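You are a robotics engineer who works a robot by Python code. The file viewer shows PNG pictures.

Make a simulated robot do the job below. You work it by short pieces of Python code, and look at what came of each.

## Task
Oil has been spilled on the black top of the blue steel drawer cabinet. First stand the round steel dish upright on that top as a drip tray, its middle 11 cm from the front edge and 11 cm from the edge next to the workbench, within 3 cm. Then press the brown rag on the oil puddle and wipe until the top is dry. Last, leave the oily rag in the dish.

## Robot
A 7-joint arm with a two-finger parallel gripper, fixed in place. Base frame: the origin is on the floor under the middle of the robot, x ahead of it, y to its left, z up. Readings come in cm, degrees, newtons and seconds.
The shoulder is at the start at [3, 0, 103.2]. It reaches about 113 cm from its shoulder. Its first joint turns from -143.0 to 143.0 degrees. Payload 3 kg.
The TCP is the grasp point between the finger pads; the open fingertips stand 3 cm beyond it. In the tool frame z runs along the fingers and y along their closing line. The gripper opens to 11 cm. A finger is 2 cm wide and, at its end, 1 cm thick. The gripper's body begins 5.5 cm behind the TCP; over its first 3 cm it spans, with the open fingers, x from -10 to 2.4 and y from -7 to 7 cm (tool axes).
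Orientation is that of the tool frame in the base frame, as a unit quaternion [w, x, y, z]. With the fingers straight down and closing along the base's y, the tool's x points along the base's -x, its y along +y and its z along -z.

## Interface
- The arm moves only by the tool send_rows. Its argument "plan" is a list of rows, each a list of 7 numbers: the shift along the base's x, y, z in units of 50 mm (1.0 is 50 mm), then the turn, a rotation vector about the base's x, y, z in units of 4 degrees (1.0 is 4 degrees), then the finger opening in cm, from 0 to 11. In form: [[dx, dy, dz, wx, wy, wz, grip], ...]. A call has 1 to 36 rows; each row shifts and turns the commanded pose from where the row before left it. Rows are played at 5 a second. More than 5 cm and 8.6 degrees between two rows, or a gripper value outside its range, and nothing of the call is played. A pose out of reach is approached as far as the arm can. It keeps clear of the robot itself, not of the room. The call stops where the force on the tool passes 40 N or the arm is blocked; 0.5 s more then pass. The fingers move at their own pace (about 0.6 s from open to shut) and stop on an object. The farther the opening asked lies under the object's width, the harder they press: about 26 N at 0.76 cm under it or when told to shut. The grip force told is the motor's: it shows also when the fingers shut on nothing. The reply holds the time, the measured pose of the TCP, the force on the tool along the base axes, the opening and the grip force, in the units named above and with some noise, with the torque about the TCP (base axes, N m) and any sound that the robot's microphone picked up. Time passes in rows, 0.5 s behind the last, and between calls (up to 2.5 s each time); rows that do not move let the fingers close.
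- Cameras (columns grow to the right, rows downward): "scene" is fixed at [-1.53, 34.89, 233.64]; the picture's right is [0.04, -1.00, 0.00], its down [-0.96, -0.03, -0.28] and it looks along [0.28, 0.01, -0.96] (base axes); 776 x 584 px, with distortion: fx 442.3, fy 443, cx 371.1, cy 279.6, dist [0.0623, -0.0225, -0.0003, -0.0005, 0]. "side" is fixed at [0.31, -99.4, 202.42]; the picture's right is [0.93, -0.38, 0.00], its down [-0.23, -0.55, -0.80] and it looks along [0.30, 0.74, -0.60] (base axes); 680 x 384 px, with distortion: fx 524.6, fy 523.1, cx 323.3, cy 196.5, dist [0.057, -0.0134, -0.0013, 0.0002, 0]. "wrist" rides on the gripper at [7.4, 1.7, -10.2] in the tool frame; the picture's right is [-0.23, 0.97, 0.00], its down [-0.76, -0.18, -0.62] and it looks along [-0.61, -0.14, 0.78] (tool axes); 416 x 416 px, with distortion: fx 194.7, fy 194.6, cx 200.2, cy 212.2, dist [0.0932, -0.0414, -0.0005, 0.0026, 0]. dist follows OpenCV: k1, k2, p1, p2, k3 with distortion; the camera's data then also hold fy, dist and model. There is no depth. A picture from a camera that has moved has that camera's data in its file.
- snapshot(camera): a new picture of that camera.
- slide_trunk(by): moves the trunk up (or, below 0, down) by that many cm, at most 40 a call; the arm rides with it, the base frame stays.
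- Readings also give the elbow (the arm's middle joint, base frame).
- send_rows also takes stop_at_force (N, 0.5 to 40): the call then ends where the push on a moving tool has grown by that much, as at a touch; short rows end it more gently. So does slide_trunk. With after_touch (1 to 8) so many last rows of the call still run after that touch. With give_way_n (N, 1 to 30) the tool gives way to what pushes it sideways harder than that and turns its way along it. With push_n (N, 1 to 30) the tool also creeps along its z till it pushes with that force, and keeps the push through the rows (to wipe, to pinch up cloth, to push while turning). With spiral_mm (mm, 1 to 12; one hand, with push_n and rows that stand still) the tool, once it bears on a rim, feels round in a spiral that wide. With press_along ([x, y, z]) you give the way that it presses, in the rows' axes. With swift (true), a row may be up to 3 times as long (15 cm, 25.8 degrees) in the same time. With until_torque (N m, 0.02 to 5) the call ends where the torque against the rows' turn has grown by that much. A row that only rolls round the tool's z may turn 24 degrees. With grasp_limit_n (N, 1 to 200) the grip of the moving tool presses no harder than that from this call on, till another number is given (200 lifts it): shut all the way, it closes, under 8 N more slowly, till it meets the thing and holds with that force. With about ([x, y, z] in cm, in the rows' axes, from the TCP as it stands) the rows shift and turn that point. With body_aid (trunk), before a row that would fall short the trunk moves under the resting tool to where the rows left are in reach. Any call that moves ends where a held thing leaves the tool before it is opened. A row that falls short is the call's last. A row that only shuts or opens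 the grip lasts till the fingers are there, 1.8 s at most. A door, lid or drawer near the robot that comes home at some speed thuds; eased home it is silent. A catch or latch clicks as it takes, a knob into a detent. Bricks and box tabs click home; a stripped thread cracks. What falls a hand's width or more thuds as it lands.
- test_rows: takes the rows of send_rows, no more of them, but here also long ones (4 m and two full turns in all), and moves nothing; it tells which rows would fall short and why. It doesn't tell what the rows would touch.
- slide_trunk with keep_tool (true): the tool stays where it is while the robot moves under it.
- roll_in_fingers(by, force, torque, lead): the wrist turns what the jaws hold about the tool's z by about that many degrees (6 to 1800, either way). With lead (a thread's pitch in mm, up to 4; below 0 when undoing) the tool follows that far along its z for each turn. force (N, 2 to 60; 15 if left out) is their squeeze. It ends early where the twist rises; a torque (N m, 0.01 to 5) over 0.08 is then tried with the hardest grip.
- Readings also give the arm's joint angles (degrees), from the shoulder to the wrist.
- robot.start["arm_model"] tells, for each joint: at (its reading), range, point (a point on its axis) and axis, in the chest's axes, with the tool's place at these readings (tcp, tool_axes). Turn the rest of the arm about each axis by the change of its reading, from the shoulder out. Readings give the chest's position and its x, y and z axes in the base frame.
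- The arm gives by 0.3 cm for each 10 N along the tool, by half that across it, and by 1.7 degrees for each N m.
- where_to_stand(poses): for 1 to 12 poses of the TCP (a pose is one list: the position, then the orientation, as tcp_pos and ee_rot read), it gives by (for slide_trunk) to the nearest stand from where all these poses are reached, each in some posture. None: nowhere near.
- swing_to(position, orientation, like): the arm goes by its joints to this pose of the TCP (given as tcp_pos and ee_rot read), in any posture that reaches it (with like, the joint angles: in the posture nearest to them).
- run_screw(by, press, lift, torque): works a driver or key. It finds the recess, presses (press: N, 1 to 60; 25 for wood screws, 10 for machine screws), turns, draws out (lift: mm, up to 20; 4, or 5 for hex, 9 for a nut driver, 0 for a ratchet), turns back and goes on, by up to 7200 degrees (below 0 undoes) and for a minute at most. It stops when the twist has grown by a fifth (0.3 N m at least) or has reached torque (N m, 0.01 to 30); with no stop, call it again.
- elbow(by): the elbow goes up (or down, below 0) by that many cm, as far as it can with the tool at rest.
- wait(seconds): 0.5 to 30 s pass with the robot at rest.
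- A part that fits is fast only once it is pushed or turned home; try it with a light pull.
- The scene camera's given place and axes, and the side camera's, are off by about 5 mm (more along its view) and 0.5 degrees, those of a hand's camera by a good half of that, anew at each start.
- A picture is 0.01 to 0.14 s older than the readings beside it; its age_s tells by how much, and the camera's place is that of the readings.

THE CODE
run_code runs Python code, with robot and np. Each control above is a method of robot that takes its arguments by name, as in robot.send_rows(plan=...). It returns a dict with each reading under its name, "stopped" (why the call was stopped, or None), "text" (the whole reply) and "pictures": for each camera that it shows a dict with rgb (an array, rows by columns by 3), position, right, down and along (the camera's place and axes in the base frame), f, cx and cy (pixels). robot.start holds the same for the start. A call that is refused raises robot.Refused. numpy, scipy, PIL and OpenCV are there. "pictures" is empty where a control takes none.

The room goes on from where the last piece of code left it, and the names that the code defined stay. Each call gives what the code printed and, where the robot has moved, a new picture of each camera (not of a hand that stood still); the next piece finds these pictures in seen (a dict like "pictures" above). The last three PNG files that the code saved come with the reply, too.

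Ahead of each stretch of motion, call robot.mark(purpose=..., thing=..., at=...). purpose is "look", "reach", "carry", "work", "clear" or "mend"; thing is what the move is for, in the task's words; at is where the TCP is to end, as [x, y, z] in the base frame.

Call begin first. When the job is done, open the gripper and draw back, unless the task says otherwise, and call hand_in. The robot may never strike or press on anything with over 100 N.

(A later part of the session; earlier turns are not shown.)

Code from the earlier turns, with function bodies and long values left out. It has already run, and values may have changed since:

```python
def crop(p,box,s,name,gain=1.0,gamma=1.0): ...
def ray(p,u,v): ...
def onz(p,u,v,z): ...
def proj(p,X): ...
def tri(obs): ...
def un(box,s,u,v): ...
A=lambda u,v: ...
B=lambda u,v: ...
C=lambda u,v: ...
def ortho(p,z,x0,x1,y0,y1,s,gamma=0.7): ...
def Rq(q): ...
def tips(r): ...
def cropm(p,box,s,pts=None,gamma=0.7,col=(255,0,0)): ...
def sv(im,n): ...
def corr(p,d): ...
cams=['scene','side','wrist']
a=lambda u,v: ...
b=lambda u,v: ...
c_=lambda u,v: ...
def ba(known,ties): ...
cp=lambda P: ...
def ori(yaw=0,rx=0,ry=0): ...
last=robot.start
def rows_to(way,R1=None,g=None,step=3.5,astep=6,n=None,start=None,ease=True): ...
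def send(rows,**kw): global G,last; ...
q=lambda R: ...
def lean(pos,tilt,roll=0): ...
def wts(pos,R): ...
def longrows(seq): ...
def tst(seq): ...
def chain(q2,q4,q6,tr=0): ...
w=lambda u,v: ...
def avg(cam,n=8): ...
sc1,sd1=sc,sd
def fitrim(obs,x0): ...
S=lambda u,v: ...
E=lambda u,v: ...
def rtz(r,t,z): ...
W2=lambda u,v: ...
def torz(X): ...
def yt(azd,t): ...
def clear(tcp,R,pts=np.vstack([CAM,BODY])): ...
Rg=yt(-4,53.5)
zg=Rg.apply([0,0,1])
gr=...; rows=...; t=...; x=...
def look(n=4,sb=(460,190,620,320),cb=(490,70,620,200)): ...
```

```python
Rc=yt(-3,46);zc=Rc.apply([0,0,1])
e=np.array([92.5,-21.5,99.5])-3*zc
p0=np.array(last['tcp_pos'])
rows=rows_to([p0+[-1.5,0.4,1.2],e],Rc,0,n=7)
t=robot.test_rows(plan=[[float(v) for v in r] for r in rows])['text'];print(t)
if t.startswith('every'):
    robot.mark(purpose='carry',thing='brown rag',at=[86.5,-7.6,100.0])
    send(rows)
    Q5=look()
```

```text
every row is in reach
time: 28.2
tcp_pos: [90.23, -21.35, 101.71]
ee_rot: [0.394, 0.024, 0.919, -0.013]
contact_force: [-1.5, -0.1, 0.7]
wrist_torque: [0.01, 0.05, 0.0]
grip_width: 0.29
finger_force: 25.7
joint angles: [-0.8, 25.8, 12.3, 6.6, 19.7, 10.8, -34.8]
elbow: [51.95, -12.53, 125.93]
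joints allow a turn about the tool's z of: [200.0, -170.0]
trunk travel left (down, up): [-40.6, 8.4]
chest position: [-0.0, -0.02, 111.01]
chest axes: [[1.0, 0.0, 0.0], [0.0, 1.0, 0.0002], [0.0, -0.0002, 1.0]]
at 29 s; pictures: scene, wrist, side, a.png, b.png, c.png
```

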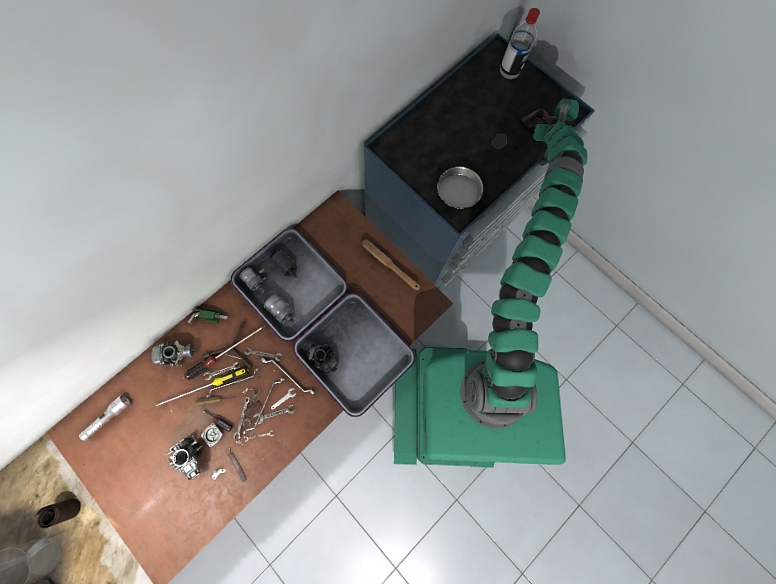

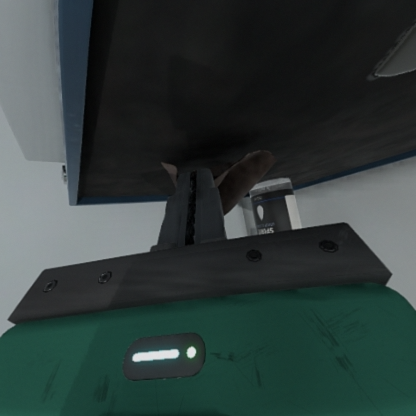

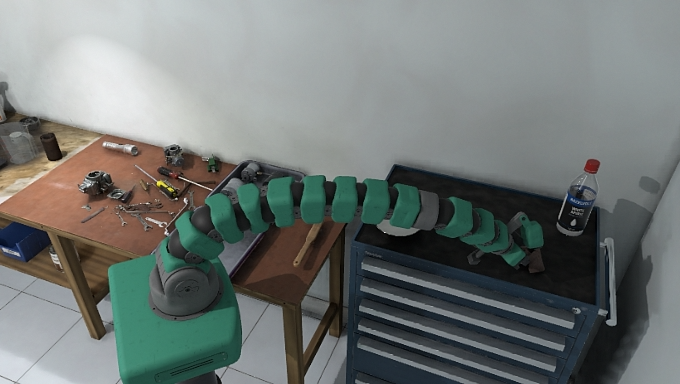

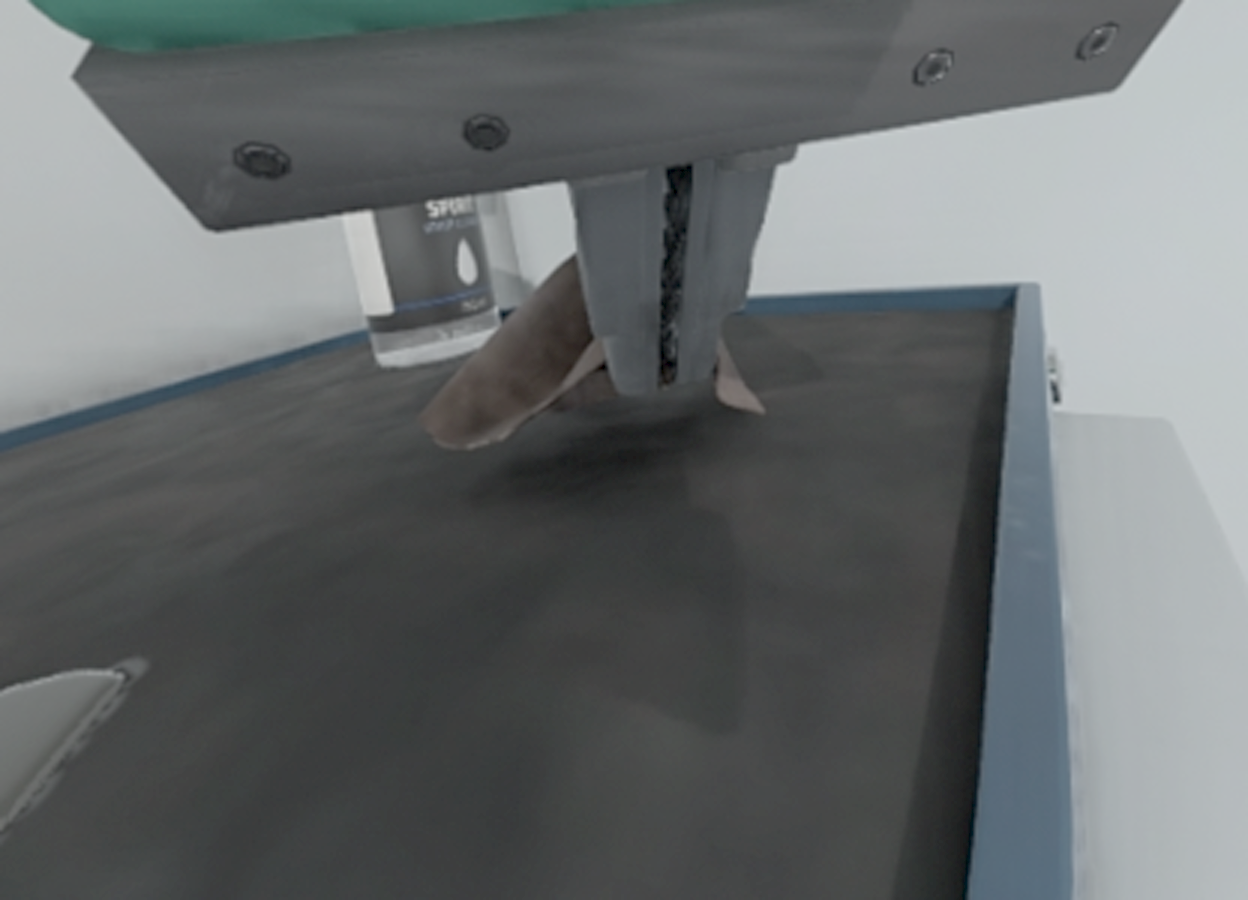

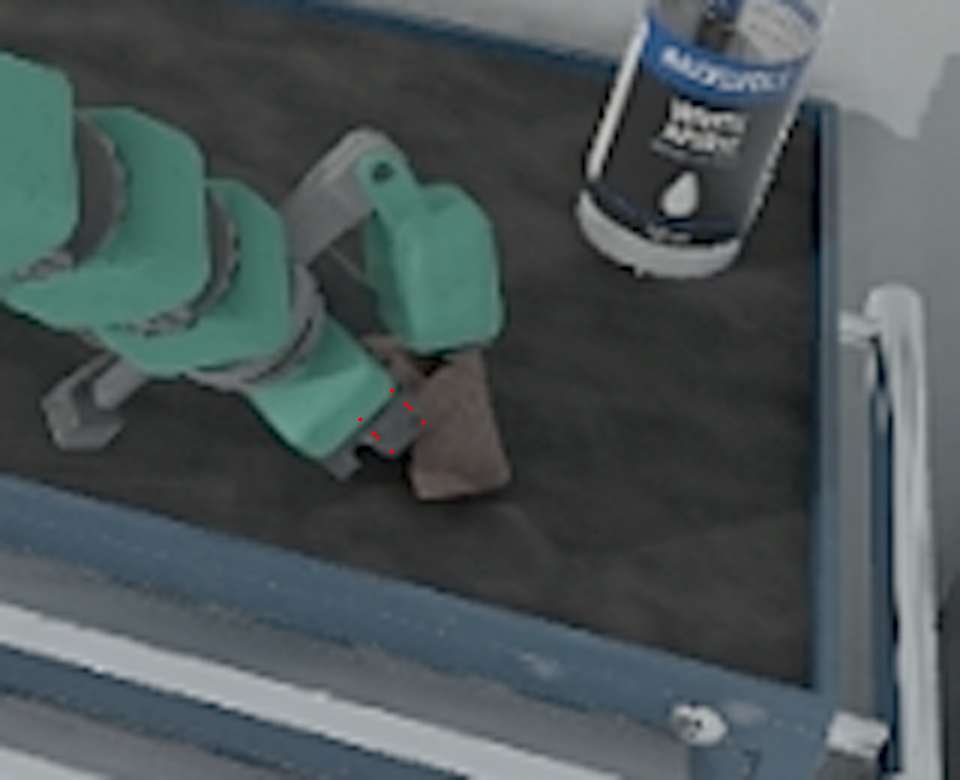

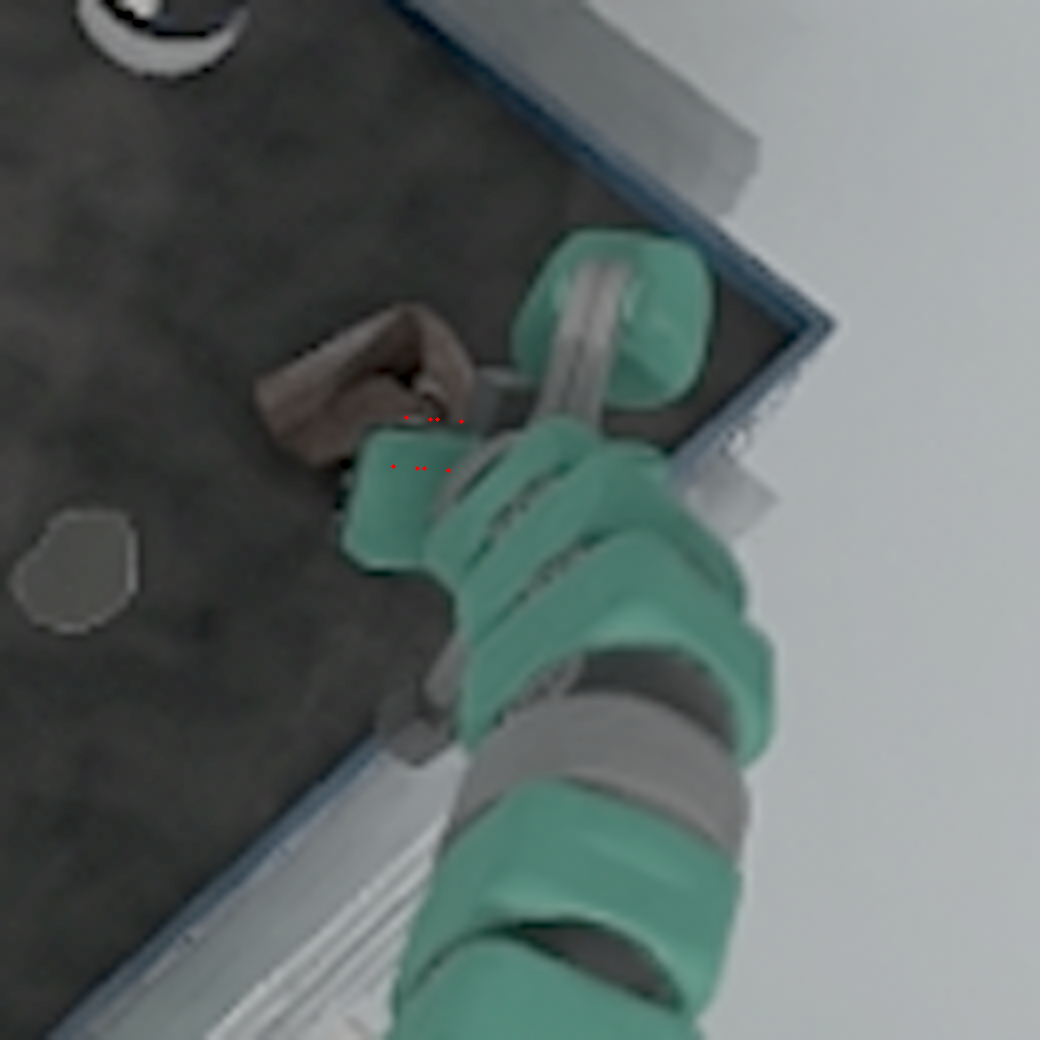

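```python
Rc=yt(-5,16);zc=Rc.apply([0,0,1])
e=np.array([83.0,-9.0,102.5])-3*zc
p0=np.array(last['tcp_pos'])
rows=rows_to([(p0+e)/2+[-1.2,0,0.8],e],Rc,0,n=9)
t=robot.test_rows(plan=[[float(v) for v in r] for r in rows])['text'];print(t)
if t.startswith('every'):
    send(rows)
    Q6=look(sb=(400,170,540,290),cb=(450,90,570,210))
```

```text
every row is in reach
time: 31.2
tcp_pos: [82.2, -8.99, 105.28]
ee_rot: [0.134, 0.044, 0.99, -0.004]
contact_force: [-0.9, 0.8, -0.2]
wrist_torque: [0.02, 0.0, 0.03]
grip_width: 0.29
finger_force: 25.8
joint angles: [-6.5, 24.2, 8.9, 3.7, -3.5, 25.4, -5.8]
elbow: [52.71, -4.18, 132.28]
joints allow a turn about the tool's z of: [180.0, -180.0]
trunk travel left (down, up): [-40.6, 8.4]
chest position: [0.06, 0.03, 111.03]
chest axes: [[1.0, 0.0, -0.0007], [0.0, 1.0, -0.0001], [0.0007, 0.0001, 1.0]]
at 32 s; pictures: scene, wrist, side, a.png, b.png, c.png
```

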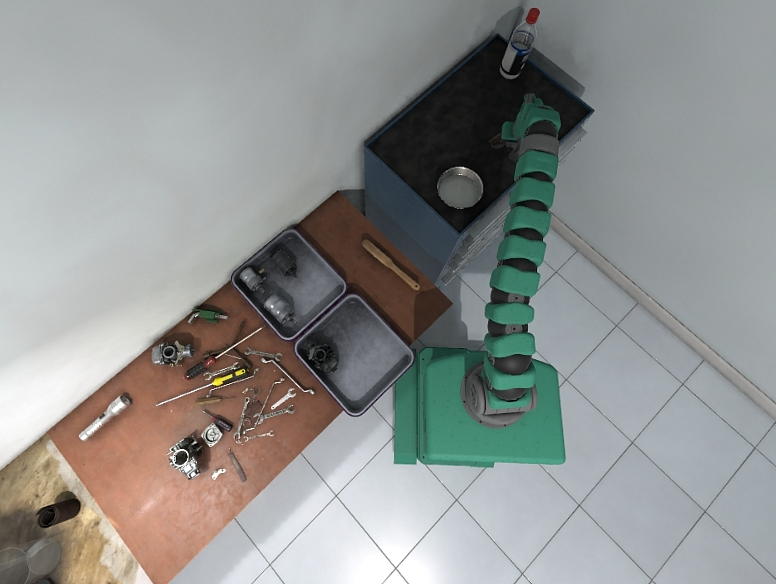

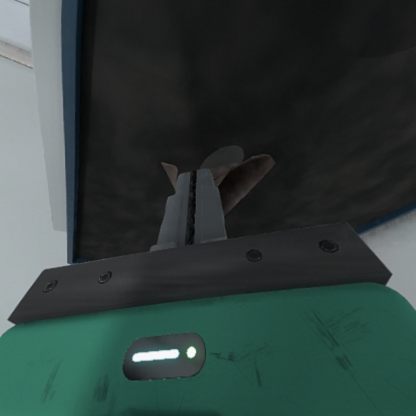

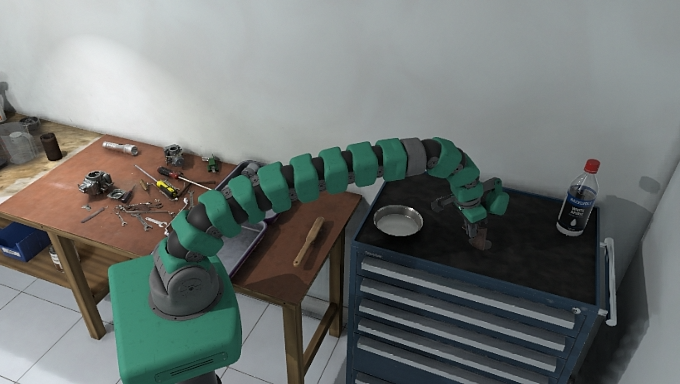

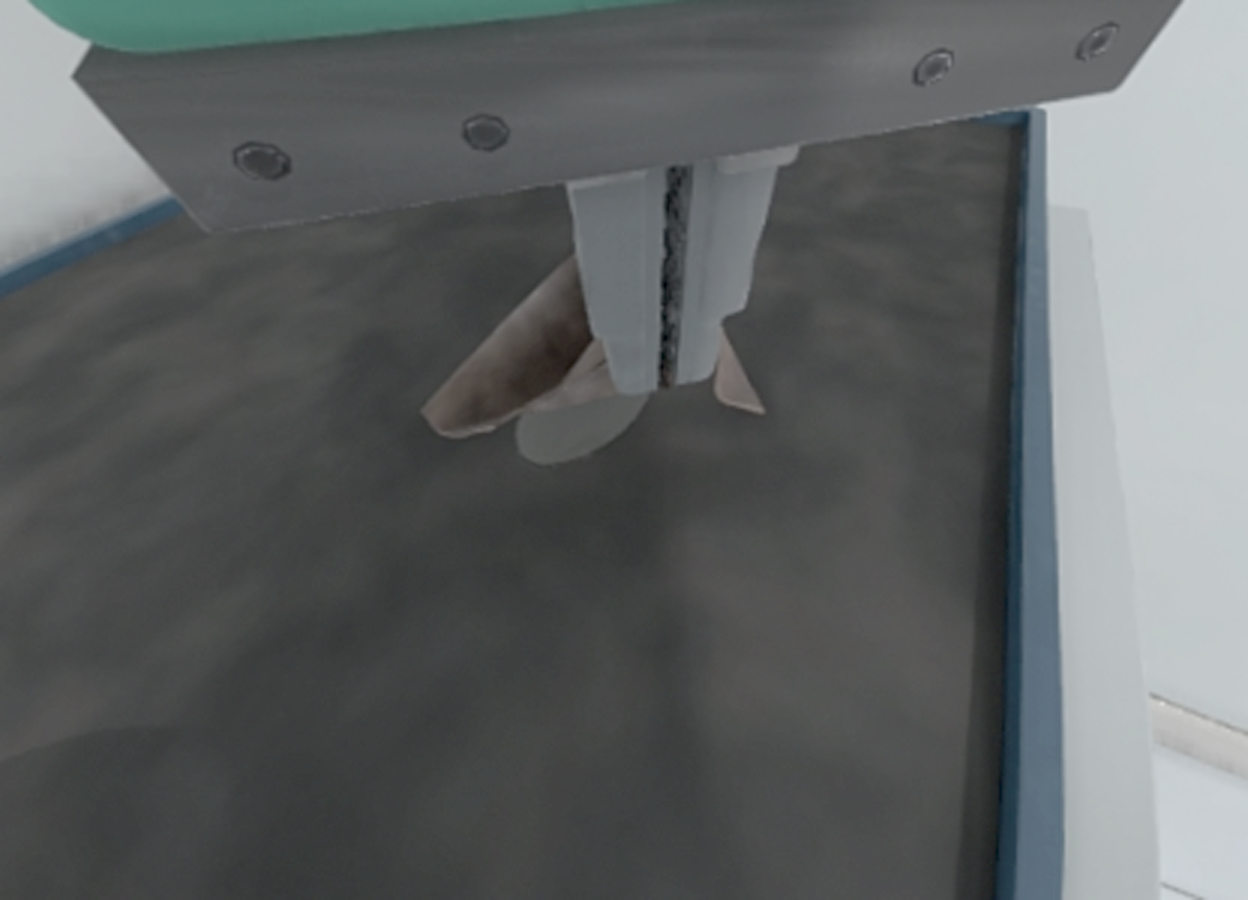

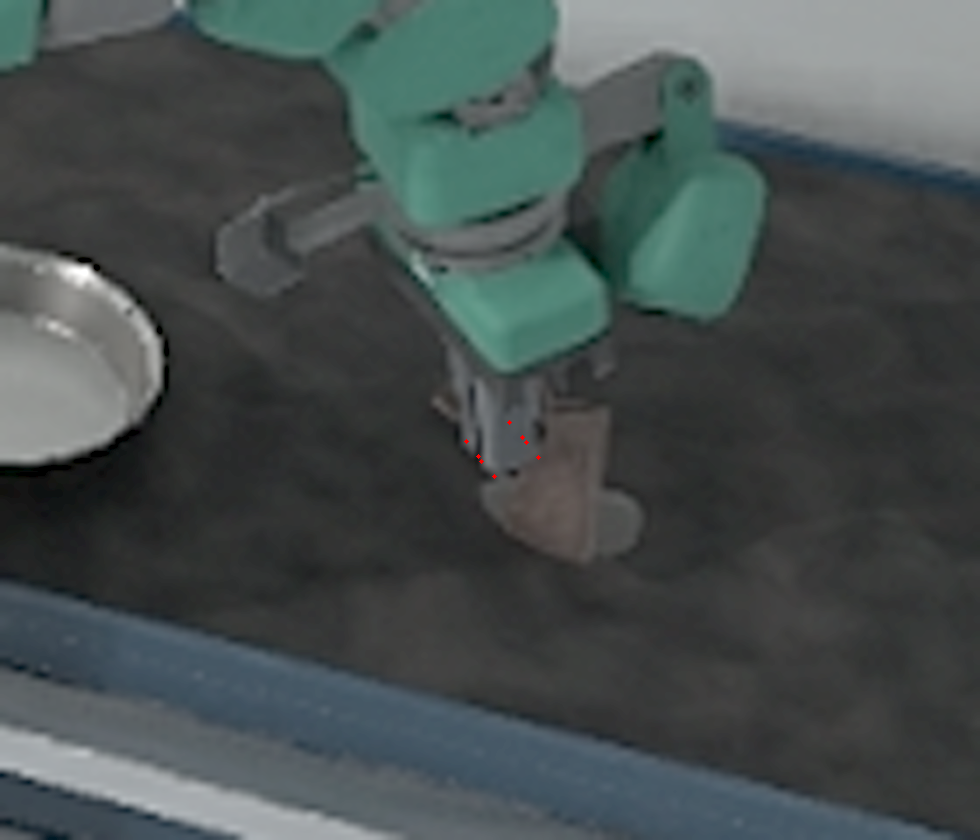

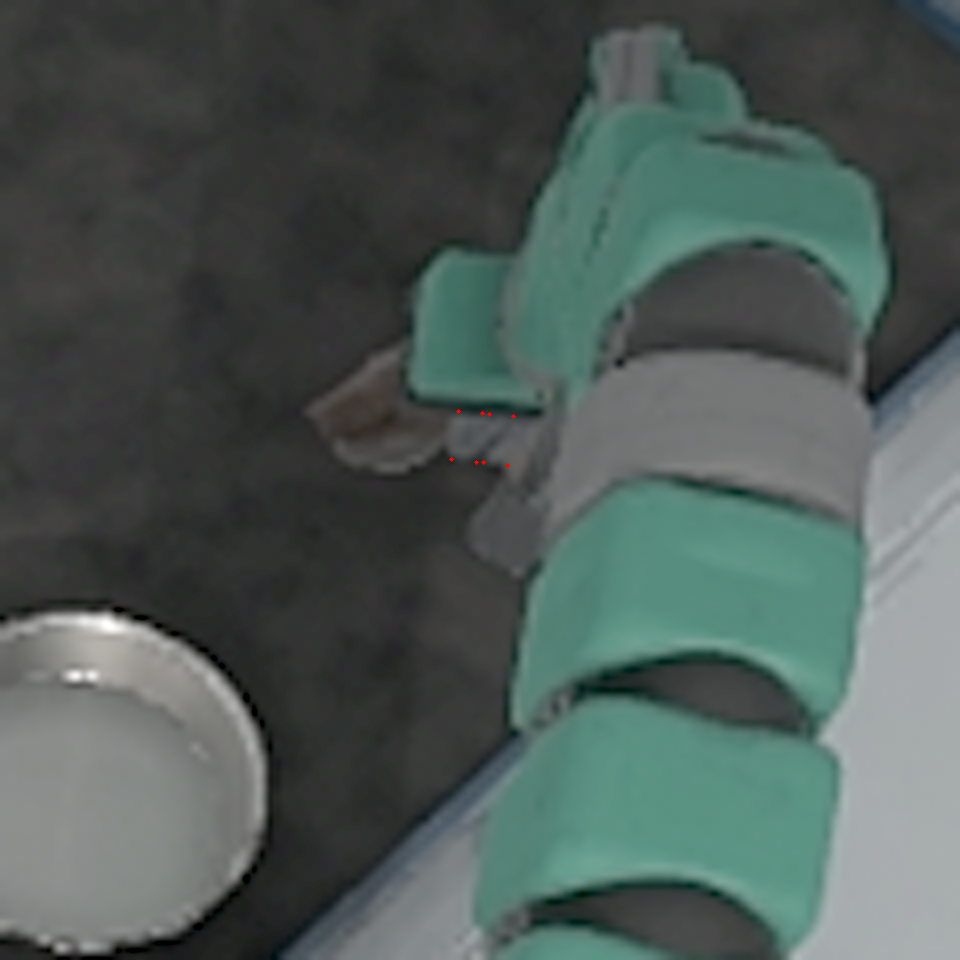

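```python
Rc=yt(-5,18);zc=Rc.apply([0,0,1])
e=np.array([86.3,-8.3,97.4])-3*zc
rows=rows_to([e],Rc,0,n=8,ease=False)+[[0.015,0,-0.05,0,0,0,0]]*6
t=robot.test_rows(plan=[[float(v) for v in r] for r in rows])['text'];print(t)
if t.startswith('every'):
    robot.mark(purpose='work',thing='brown rag on the oil puddle',at=[float(v) for v in e+[0.3,0,-1]])
    send(rows,stop_at_force=5)
    print(tips(last))
    Q7=look(sb=(420,180,540,290),cb=(450,90,570,210))
```

```text
every row is in reach
time: 35.8
tcp_pos: [85.75, -8.23, 99.55]
ee_rot: [0.158, 0.041, 0.986, -0.006]
contact_force: [-0.4, -0.3, 1.7]
wrist_torque: [0.0, -0.01, -0.02]
grip_width: 0.29
finger_force: 25.6
joint angles: [-5.9, 28.1, 7.9, 0.5, 0.2, 25.1, -5.4]
elbow: [55.12, -3.47, 125.25]
joints allow a turn about the tool's z of: [180.0, -170.0]
trunk travel left (down, up): [-40.5, 8.5]
chest position: [0.06, 0.02, 111.02]
chest axes: [[1.0, 0.0, -0.0006], [0.0, 1.0, 0.0], [0.0006, 0.0, 1.0]]
stopped in row 14: the force on the tool changed by as much as was asked; the commanded pose now lies on the row's line, as far along as the tool got
[[87.64 -8.24 97.01]
 [87.73 -7.24 97.01]
 [85.75 -8.08 96.39]
 [85.83 -7.08 96.39]
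 [87.62 -8.53 97.01]
 [87.54 -9.52 97.01]
 [85.73 -8.37 96.39]
 [85.64 -9.37 96.39]]
at 36 s; pictures: scene, wrist, side, a.png, b.png, c.png
```

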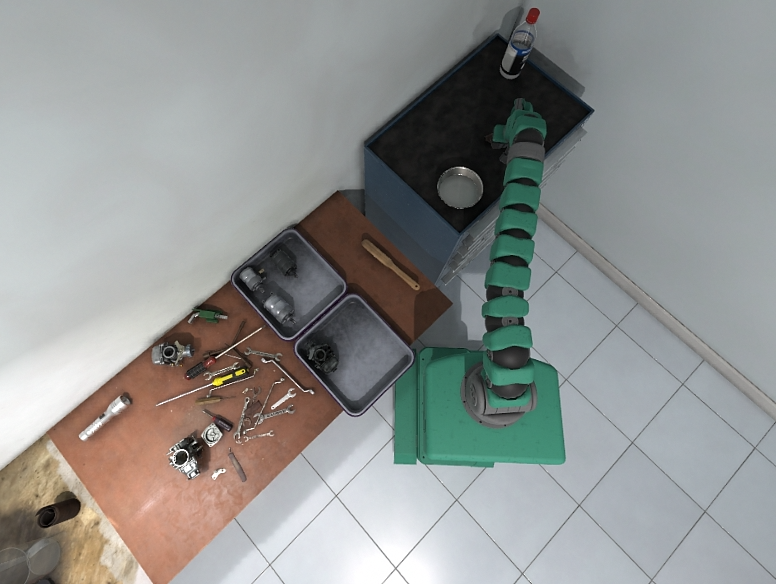

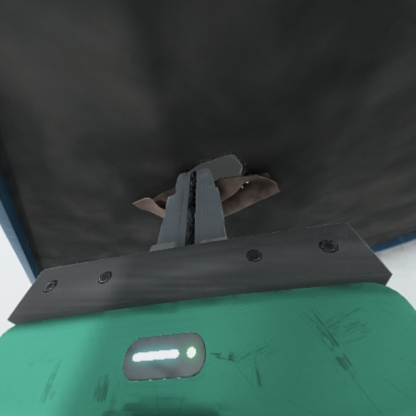

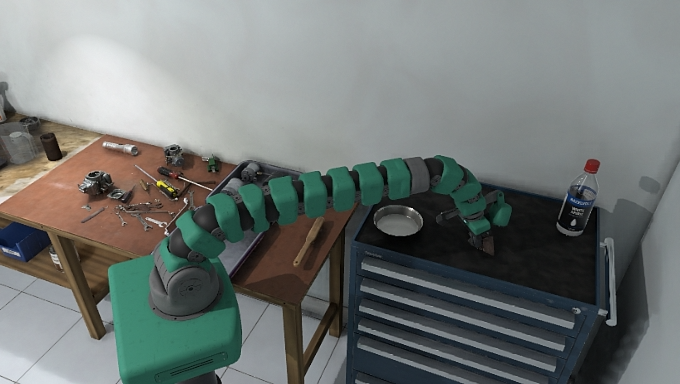

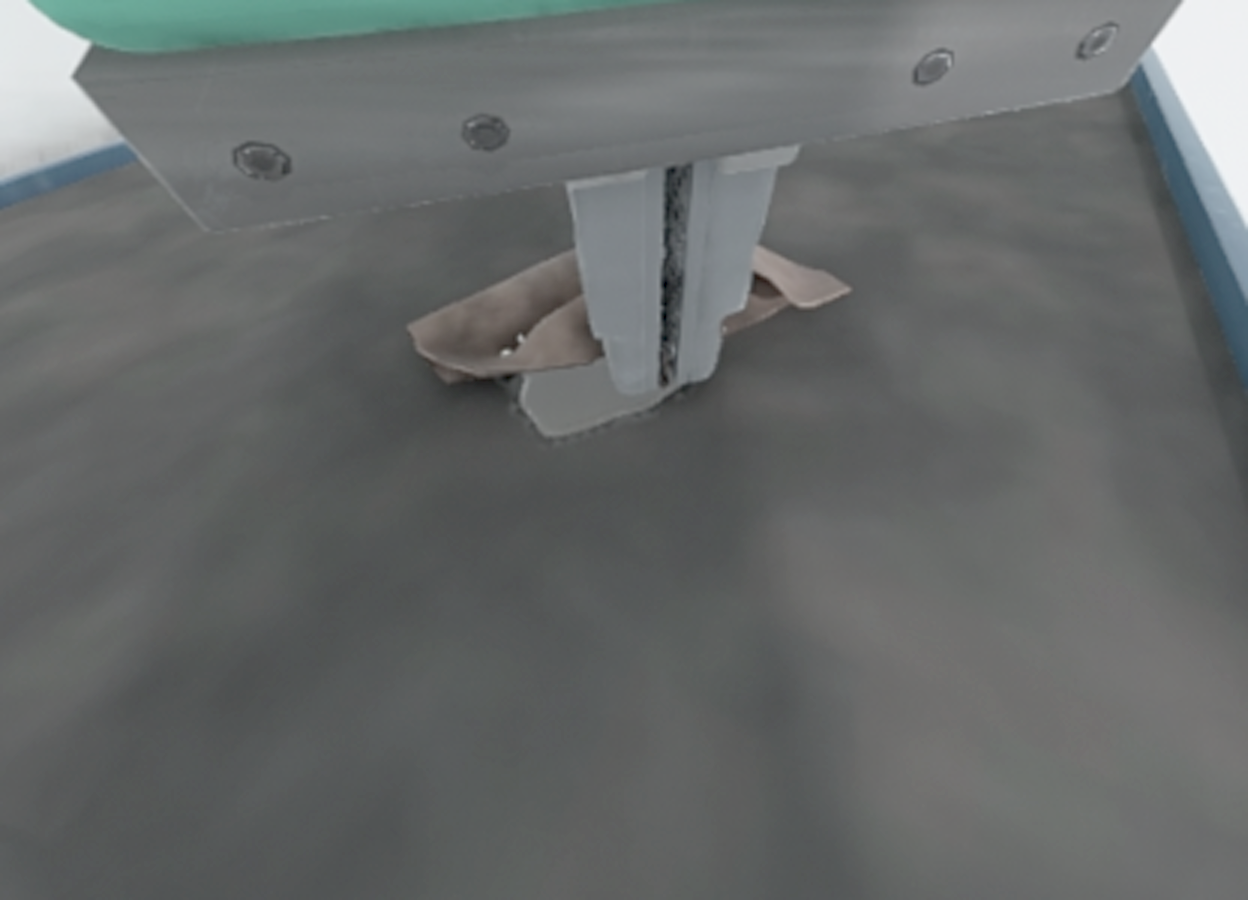

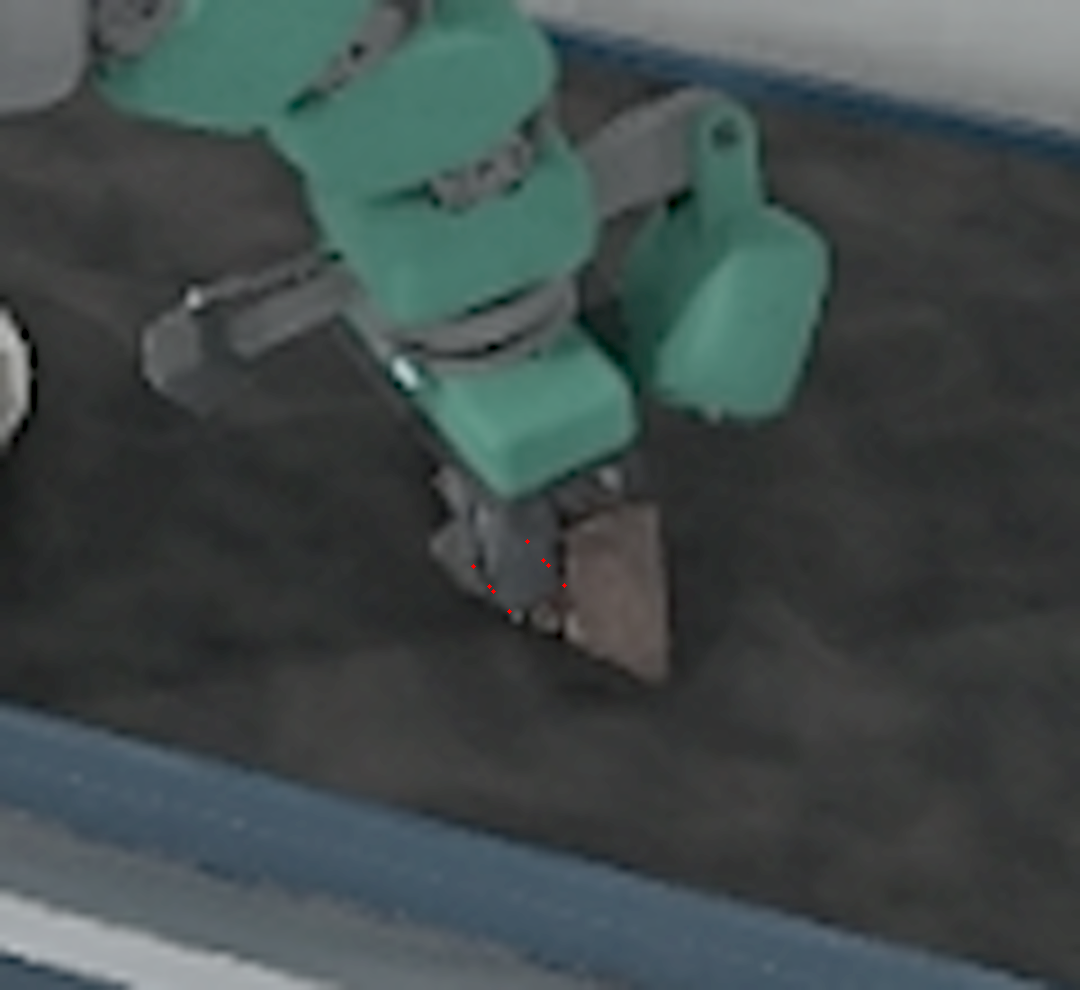

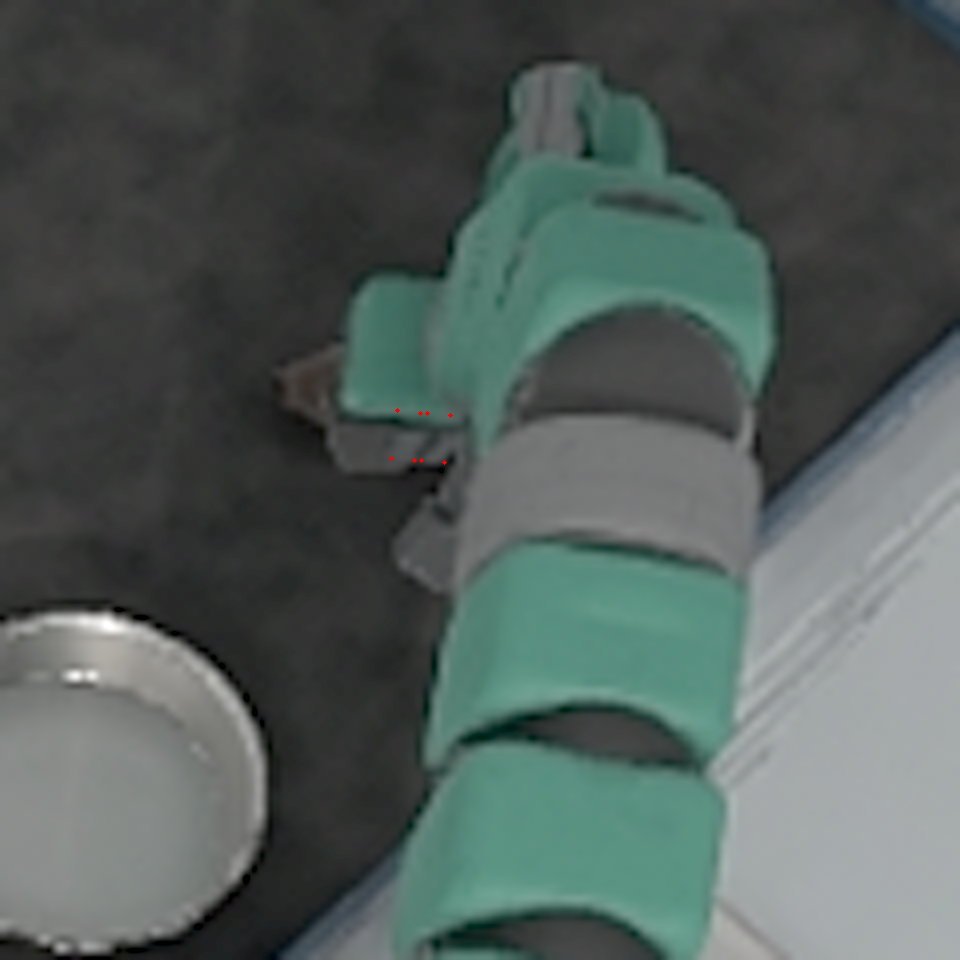

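```python
def tipc(): return np.array(last['tcp_pos'])+3*Rq(last['ee_rot']).apply([0,0,1])
def wipe_rows(pts):
    P=np.vstack([tipc()[:2],pts]);d=np.diff(P,axis=0)/5
    return [[a,b,0,0,0,0,0] for a,b in d]
ang=np.radians(np.linspace(-30,-180-720,34))
pts=np.c_[84.8+2.5*np.cos(ang),-7.7+2.3*np.sin(ang)]
rows=wipe_rows(pts)
t=robot.test_rows(plan=[[float(v) for v in r] for r in rows])['text'];print(t)
if t.startswith('every'):
    robot.mark(purpose='work',thing='wipe the oil puddle with the brown rag',at=[81.4,-7.6,99.5])
    send(rows,push_n=4,press_along=[0,0,-1])
    print(tips(last))
    Q8=look(sb=(420,180,540,290),cb=(450,90,570,210))
```

```text
every row is in reach
time: 43.1
tcp_pos: [81.17, -7.64, 99.2]
ee_rot: [0.158, 0.041, 0.986, -0.007]
contact_force: [1.2, -1.5, 2.9]
wrist_torque: [-0.02, -0.07, 0.01]
grip_width: 0.29
finger_force: 26.2
joint angles: [-6.7, 23.0, 8.9, 8.8, -5.3, 18.9, -4.0]
elbow: [51.92, -4.18, 131.37]
joints allow a turn about the tool's z of: [180.0, -180.0]
trunk travel left (down, up): [-40.5, 8.5]
chest position: [0.06, 0.01, 111.03]
chest axes: [[1.0, 0.0, -0.0006], [0.0, 1.0, 0.0001], [0.0006, -0.0001, 1.0]]
[[83.06 -7.65 96.66]
 [83.15 -6.66 96.66]
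 [81.17 -7.5  96.04]
 [81.25 -6.5  96.04]
 [83.04 -7.94 96.66]
 [82.96 -8.94 96.66]
 [81.15 -7.79 96.04]
 [81.06 -8.78 96.04]]
at 43 s; pictures: scene, wrist, side, a.png, b.png, c.png
```

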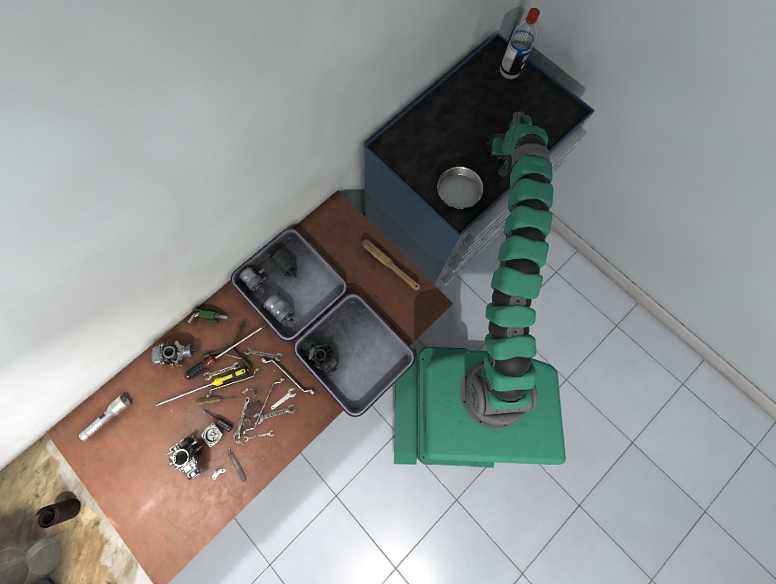

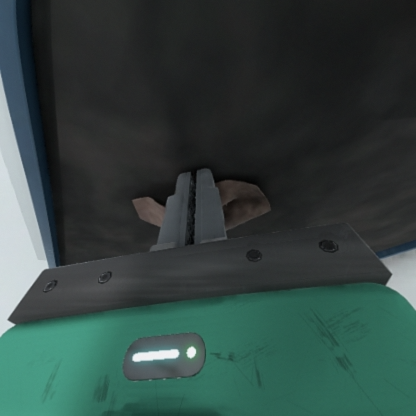

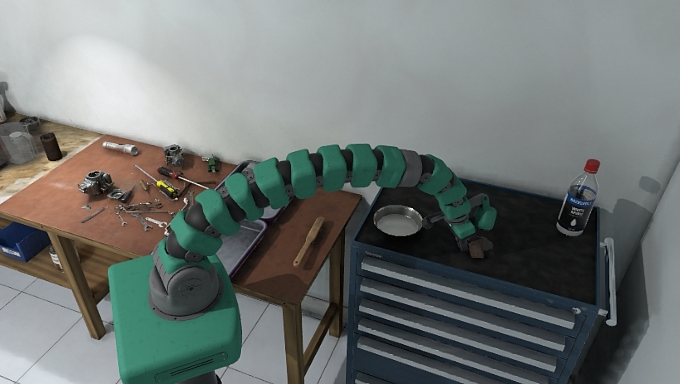

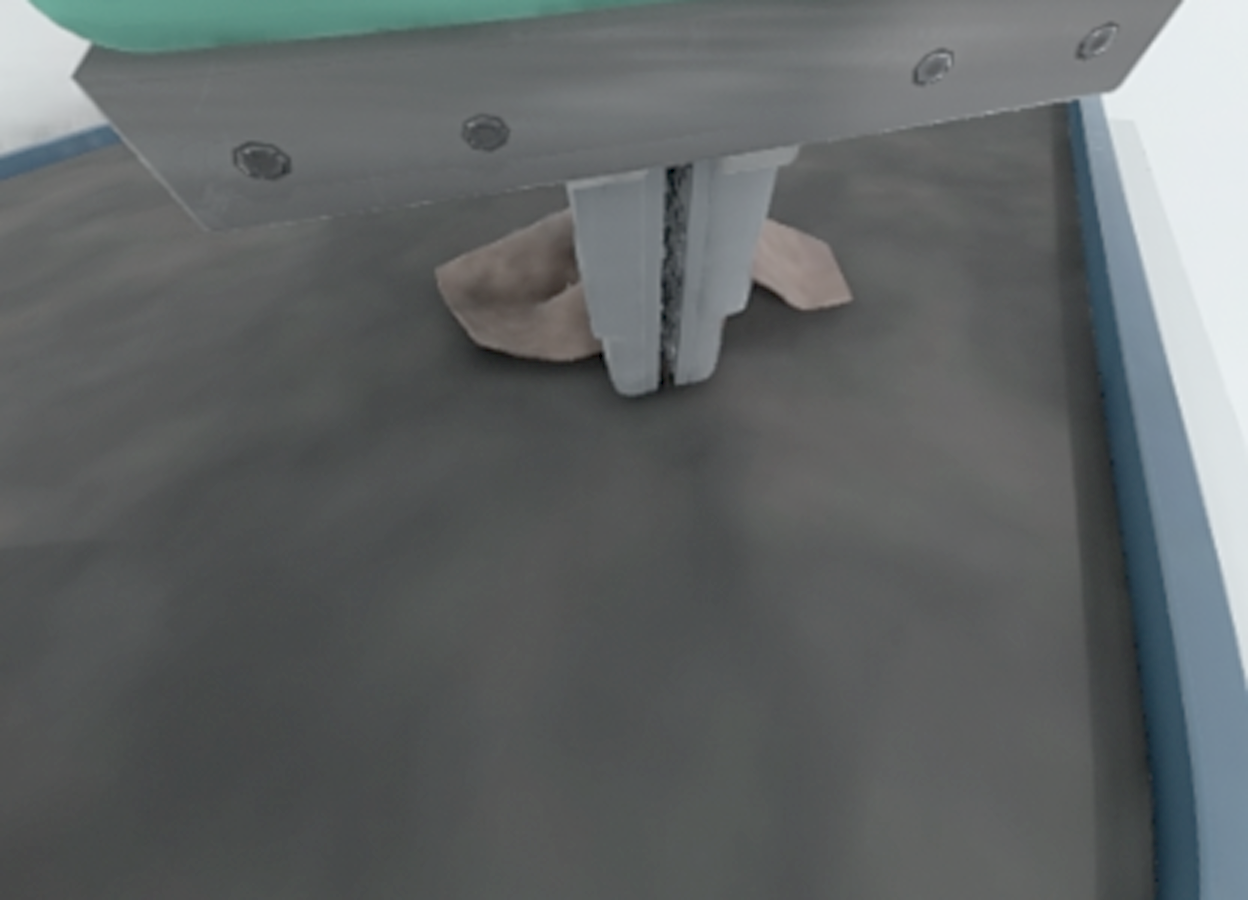

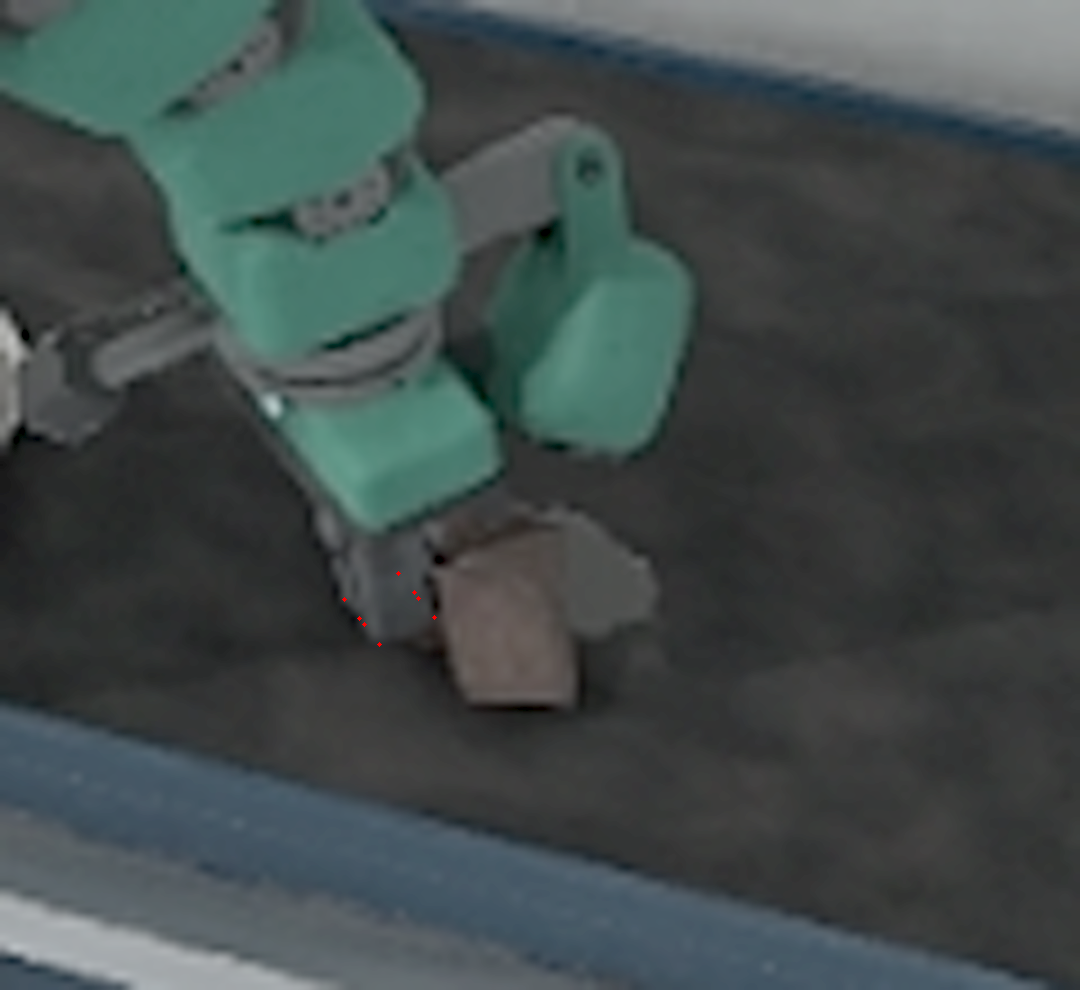

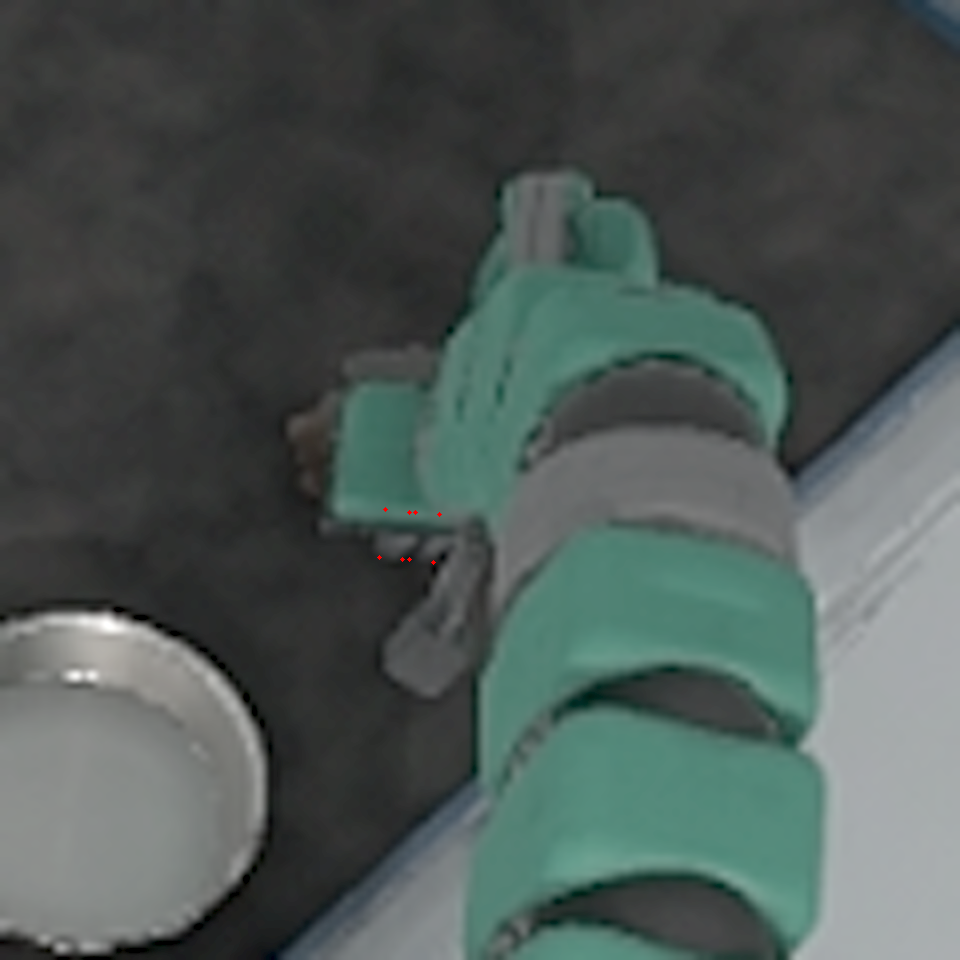

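```python
def omap(ps,z=96.0,box=(76,100,-19,3),s=22,lo=0.05,hi=0.3):
    out=[]
    for p in ps:
        q_=dict(p);q_['rgb']=(np.clip((p['rgb']/255.-lo)/(hi-lo),0,1)*255).astype(np.uint8)
        out.append(ortho(q_,z,*box,s,gamma=1))
    return np.hstack(out)
sd=avg('side',12);sc=avg('scene',12)
sv(np.vstack([omap([sd1,Q7['side'],sd]),omap([sc1,Q7['scene'],sc])]),'a.png')
sv(omap([Q6['wrist'],Q7['wrist'],Q8['wrist']]),'b.png')
```

```text
at 43 s; pictures: a.png, b.png
```

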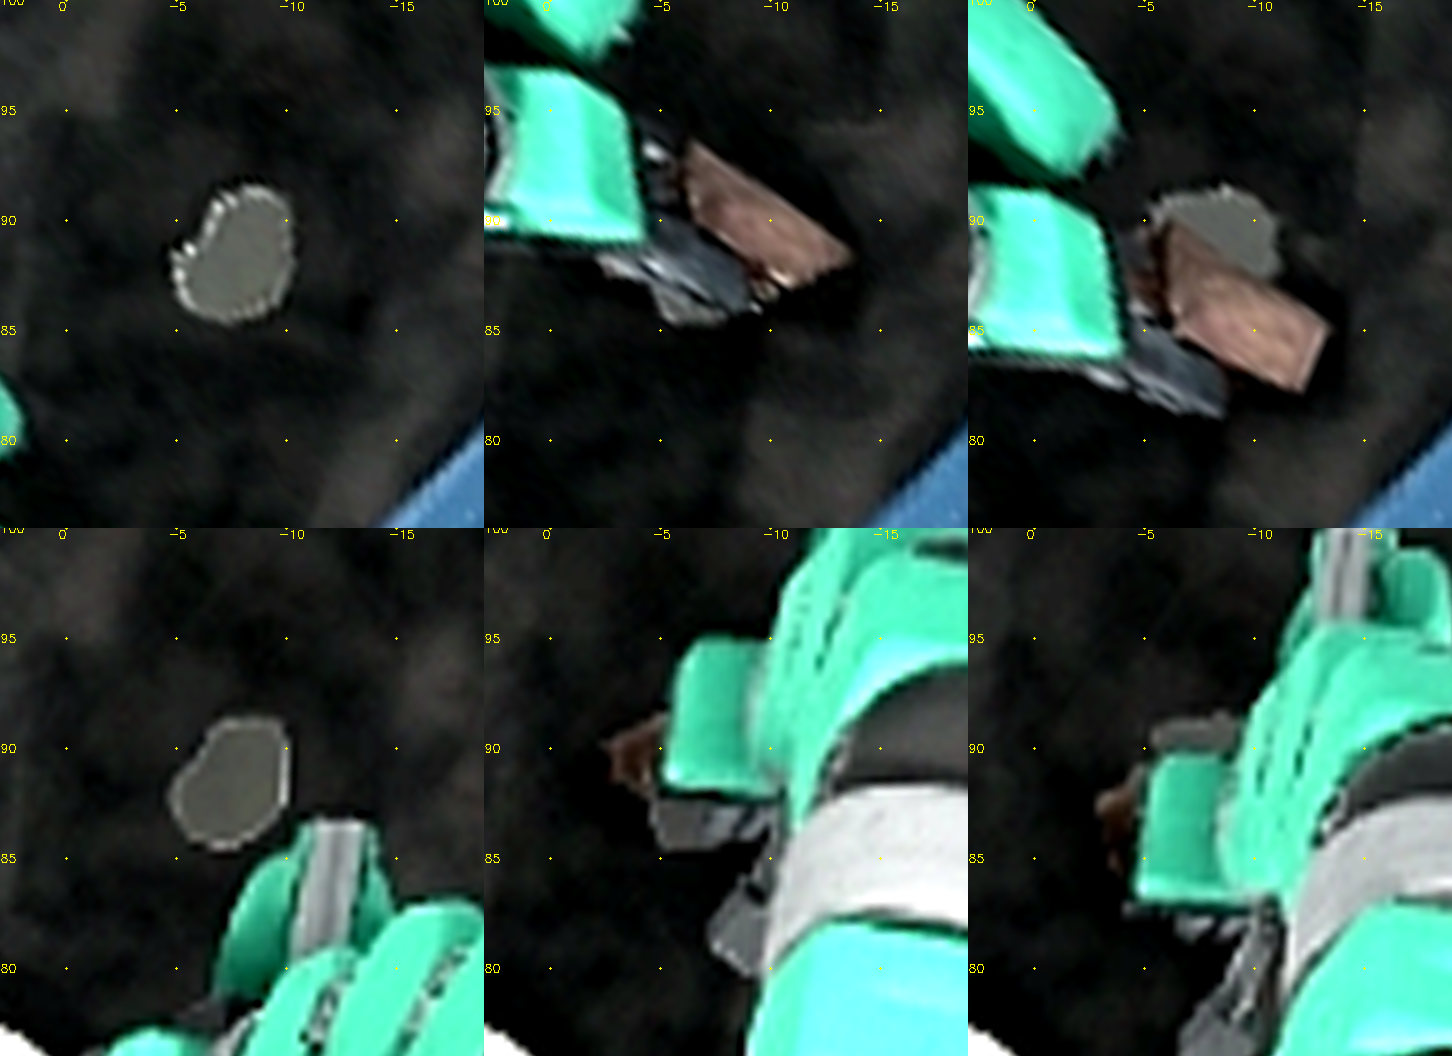

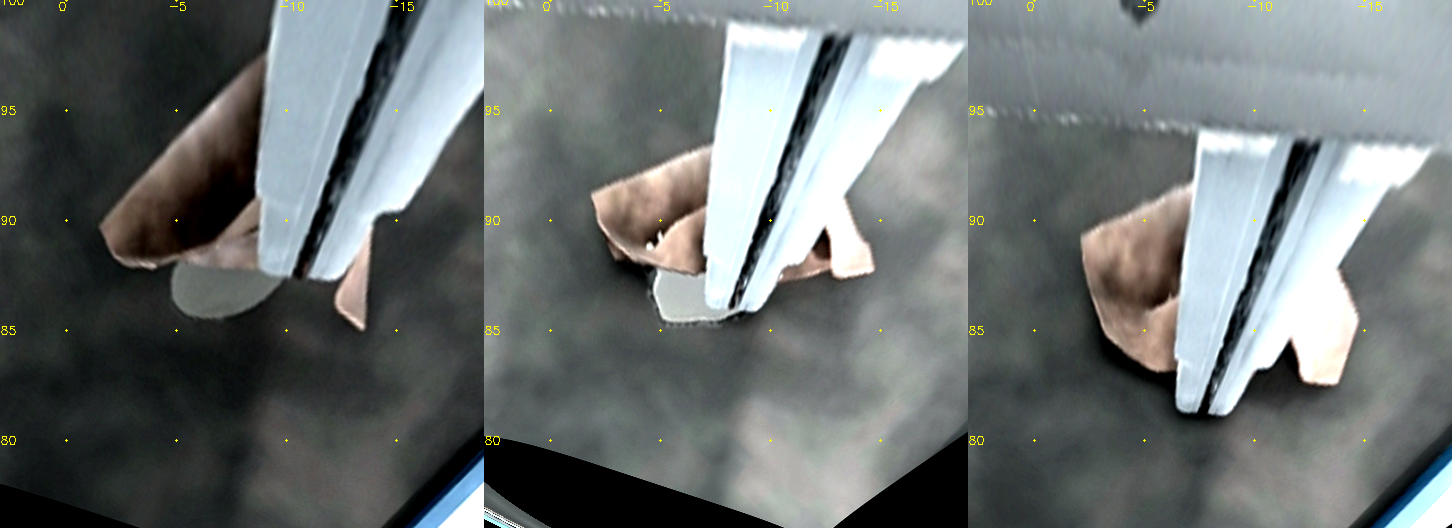

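```python
s_=np.linspace(0,1,31)[1:]
pts=np.c_[82.6+5.3*s_,-7.7+3.0*np.sin(2*np.pi*3*s_)]
rows=wipe_rows(pts)
t=robot.test_rows(plan=[[float(v) for v in r] for r in rows])['text'];print(t)
if t.startswith('every'):
    robot.mark(purpose='work',thing='wipe the oil puddle with the brown rag',at=[87.0,-7.6,99.2])
    send(rows,push_n=5,press_along=[0,0,-1])
    print(tips(last))
    Q9=look(8,sb=(420,180,540,290),cb=(450,90,570,210))
    sv(np.hstack([omap([Q9['side'],Q9['scene']]),omap([Q9['wrist']],hi=0.5)]),'c.png')
```

```text
every row is in reach
time: 49.7
tcp_pos: [87.25, -7.69, 99.2]
ee_rot: [0.16, 0.042, 0.986, -0.007]
contact_force: [0.7, -1.1, 7.4]
wrist_torque: [-0.03, -0.06, -0.04]
grip_width: 0.29
finger_force: 26.7
joint angles: [1.0, 30.9, 3.0, -4.0, 0.9, 28.2, -1.8]
elbow: [56.0, -4.2, 121.58]
joints allow a turn about the tool's z of: [170.0, -170.0]
trunk travel left (down, up): [-40.5, 8.5]
chest position: [0.03, 0.02, 111.03]
chest axes: [[1.0, 0.0, -0.0003], [0.0, 1.0, 0.0], [0.0003, 0.0, 1.0]]
[[89.15 -7.71 96.67]
 [89.24 -6.71 96.67]
 [87.26 -7.55 96.04]
 [87.35 -6.55 96.04]
 [89.13 -8.   96.67]
 [89.04 -8.99 96.67]
 [87.24 -7.84 96.04]
 [87.15 -8.83 96.04]]
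at 50 s; pictures: scene, wrist, side, a.png, b.png, c.png
```

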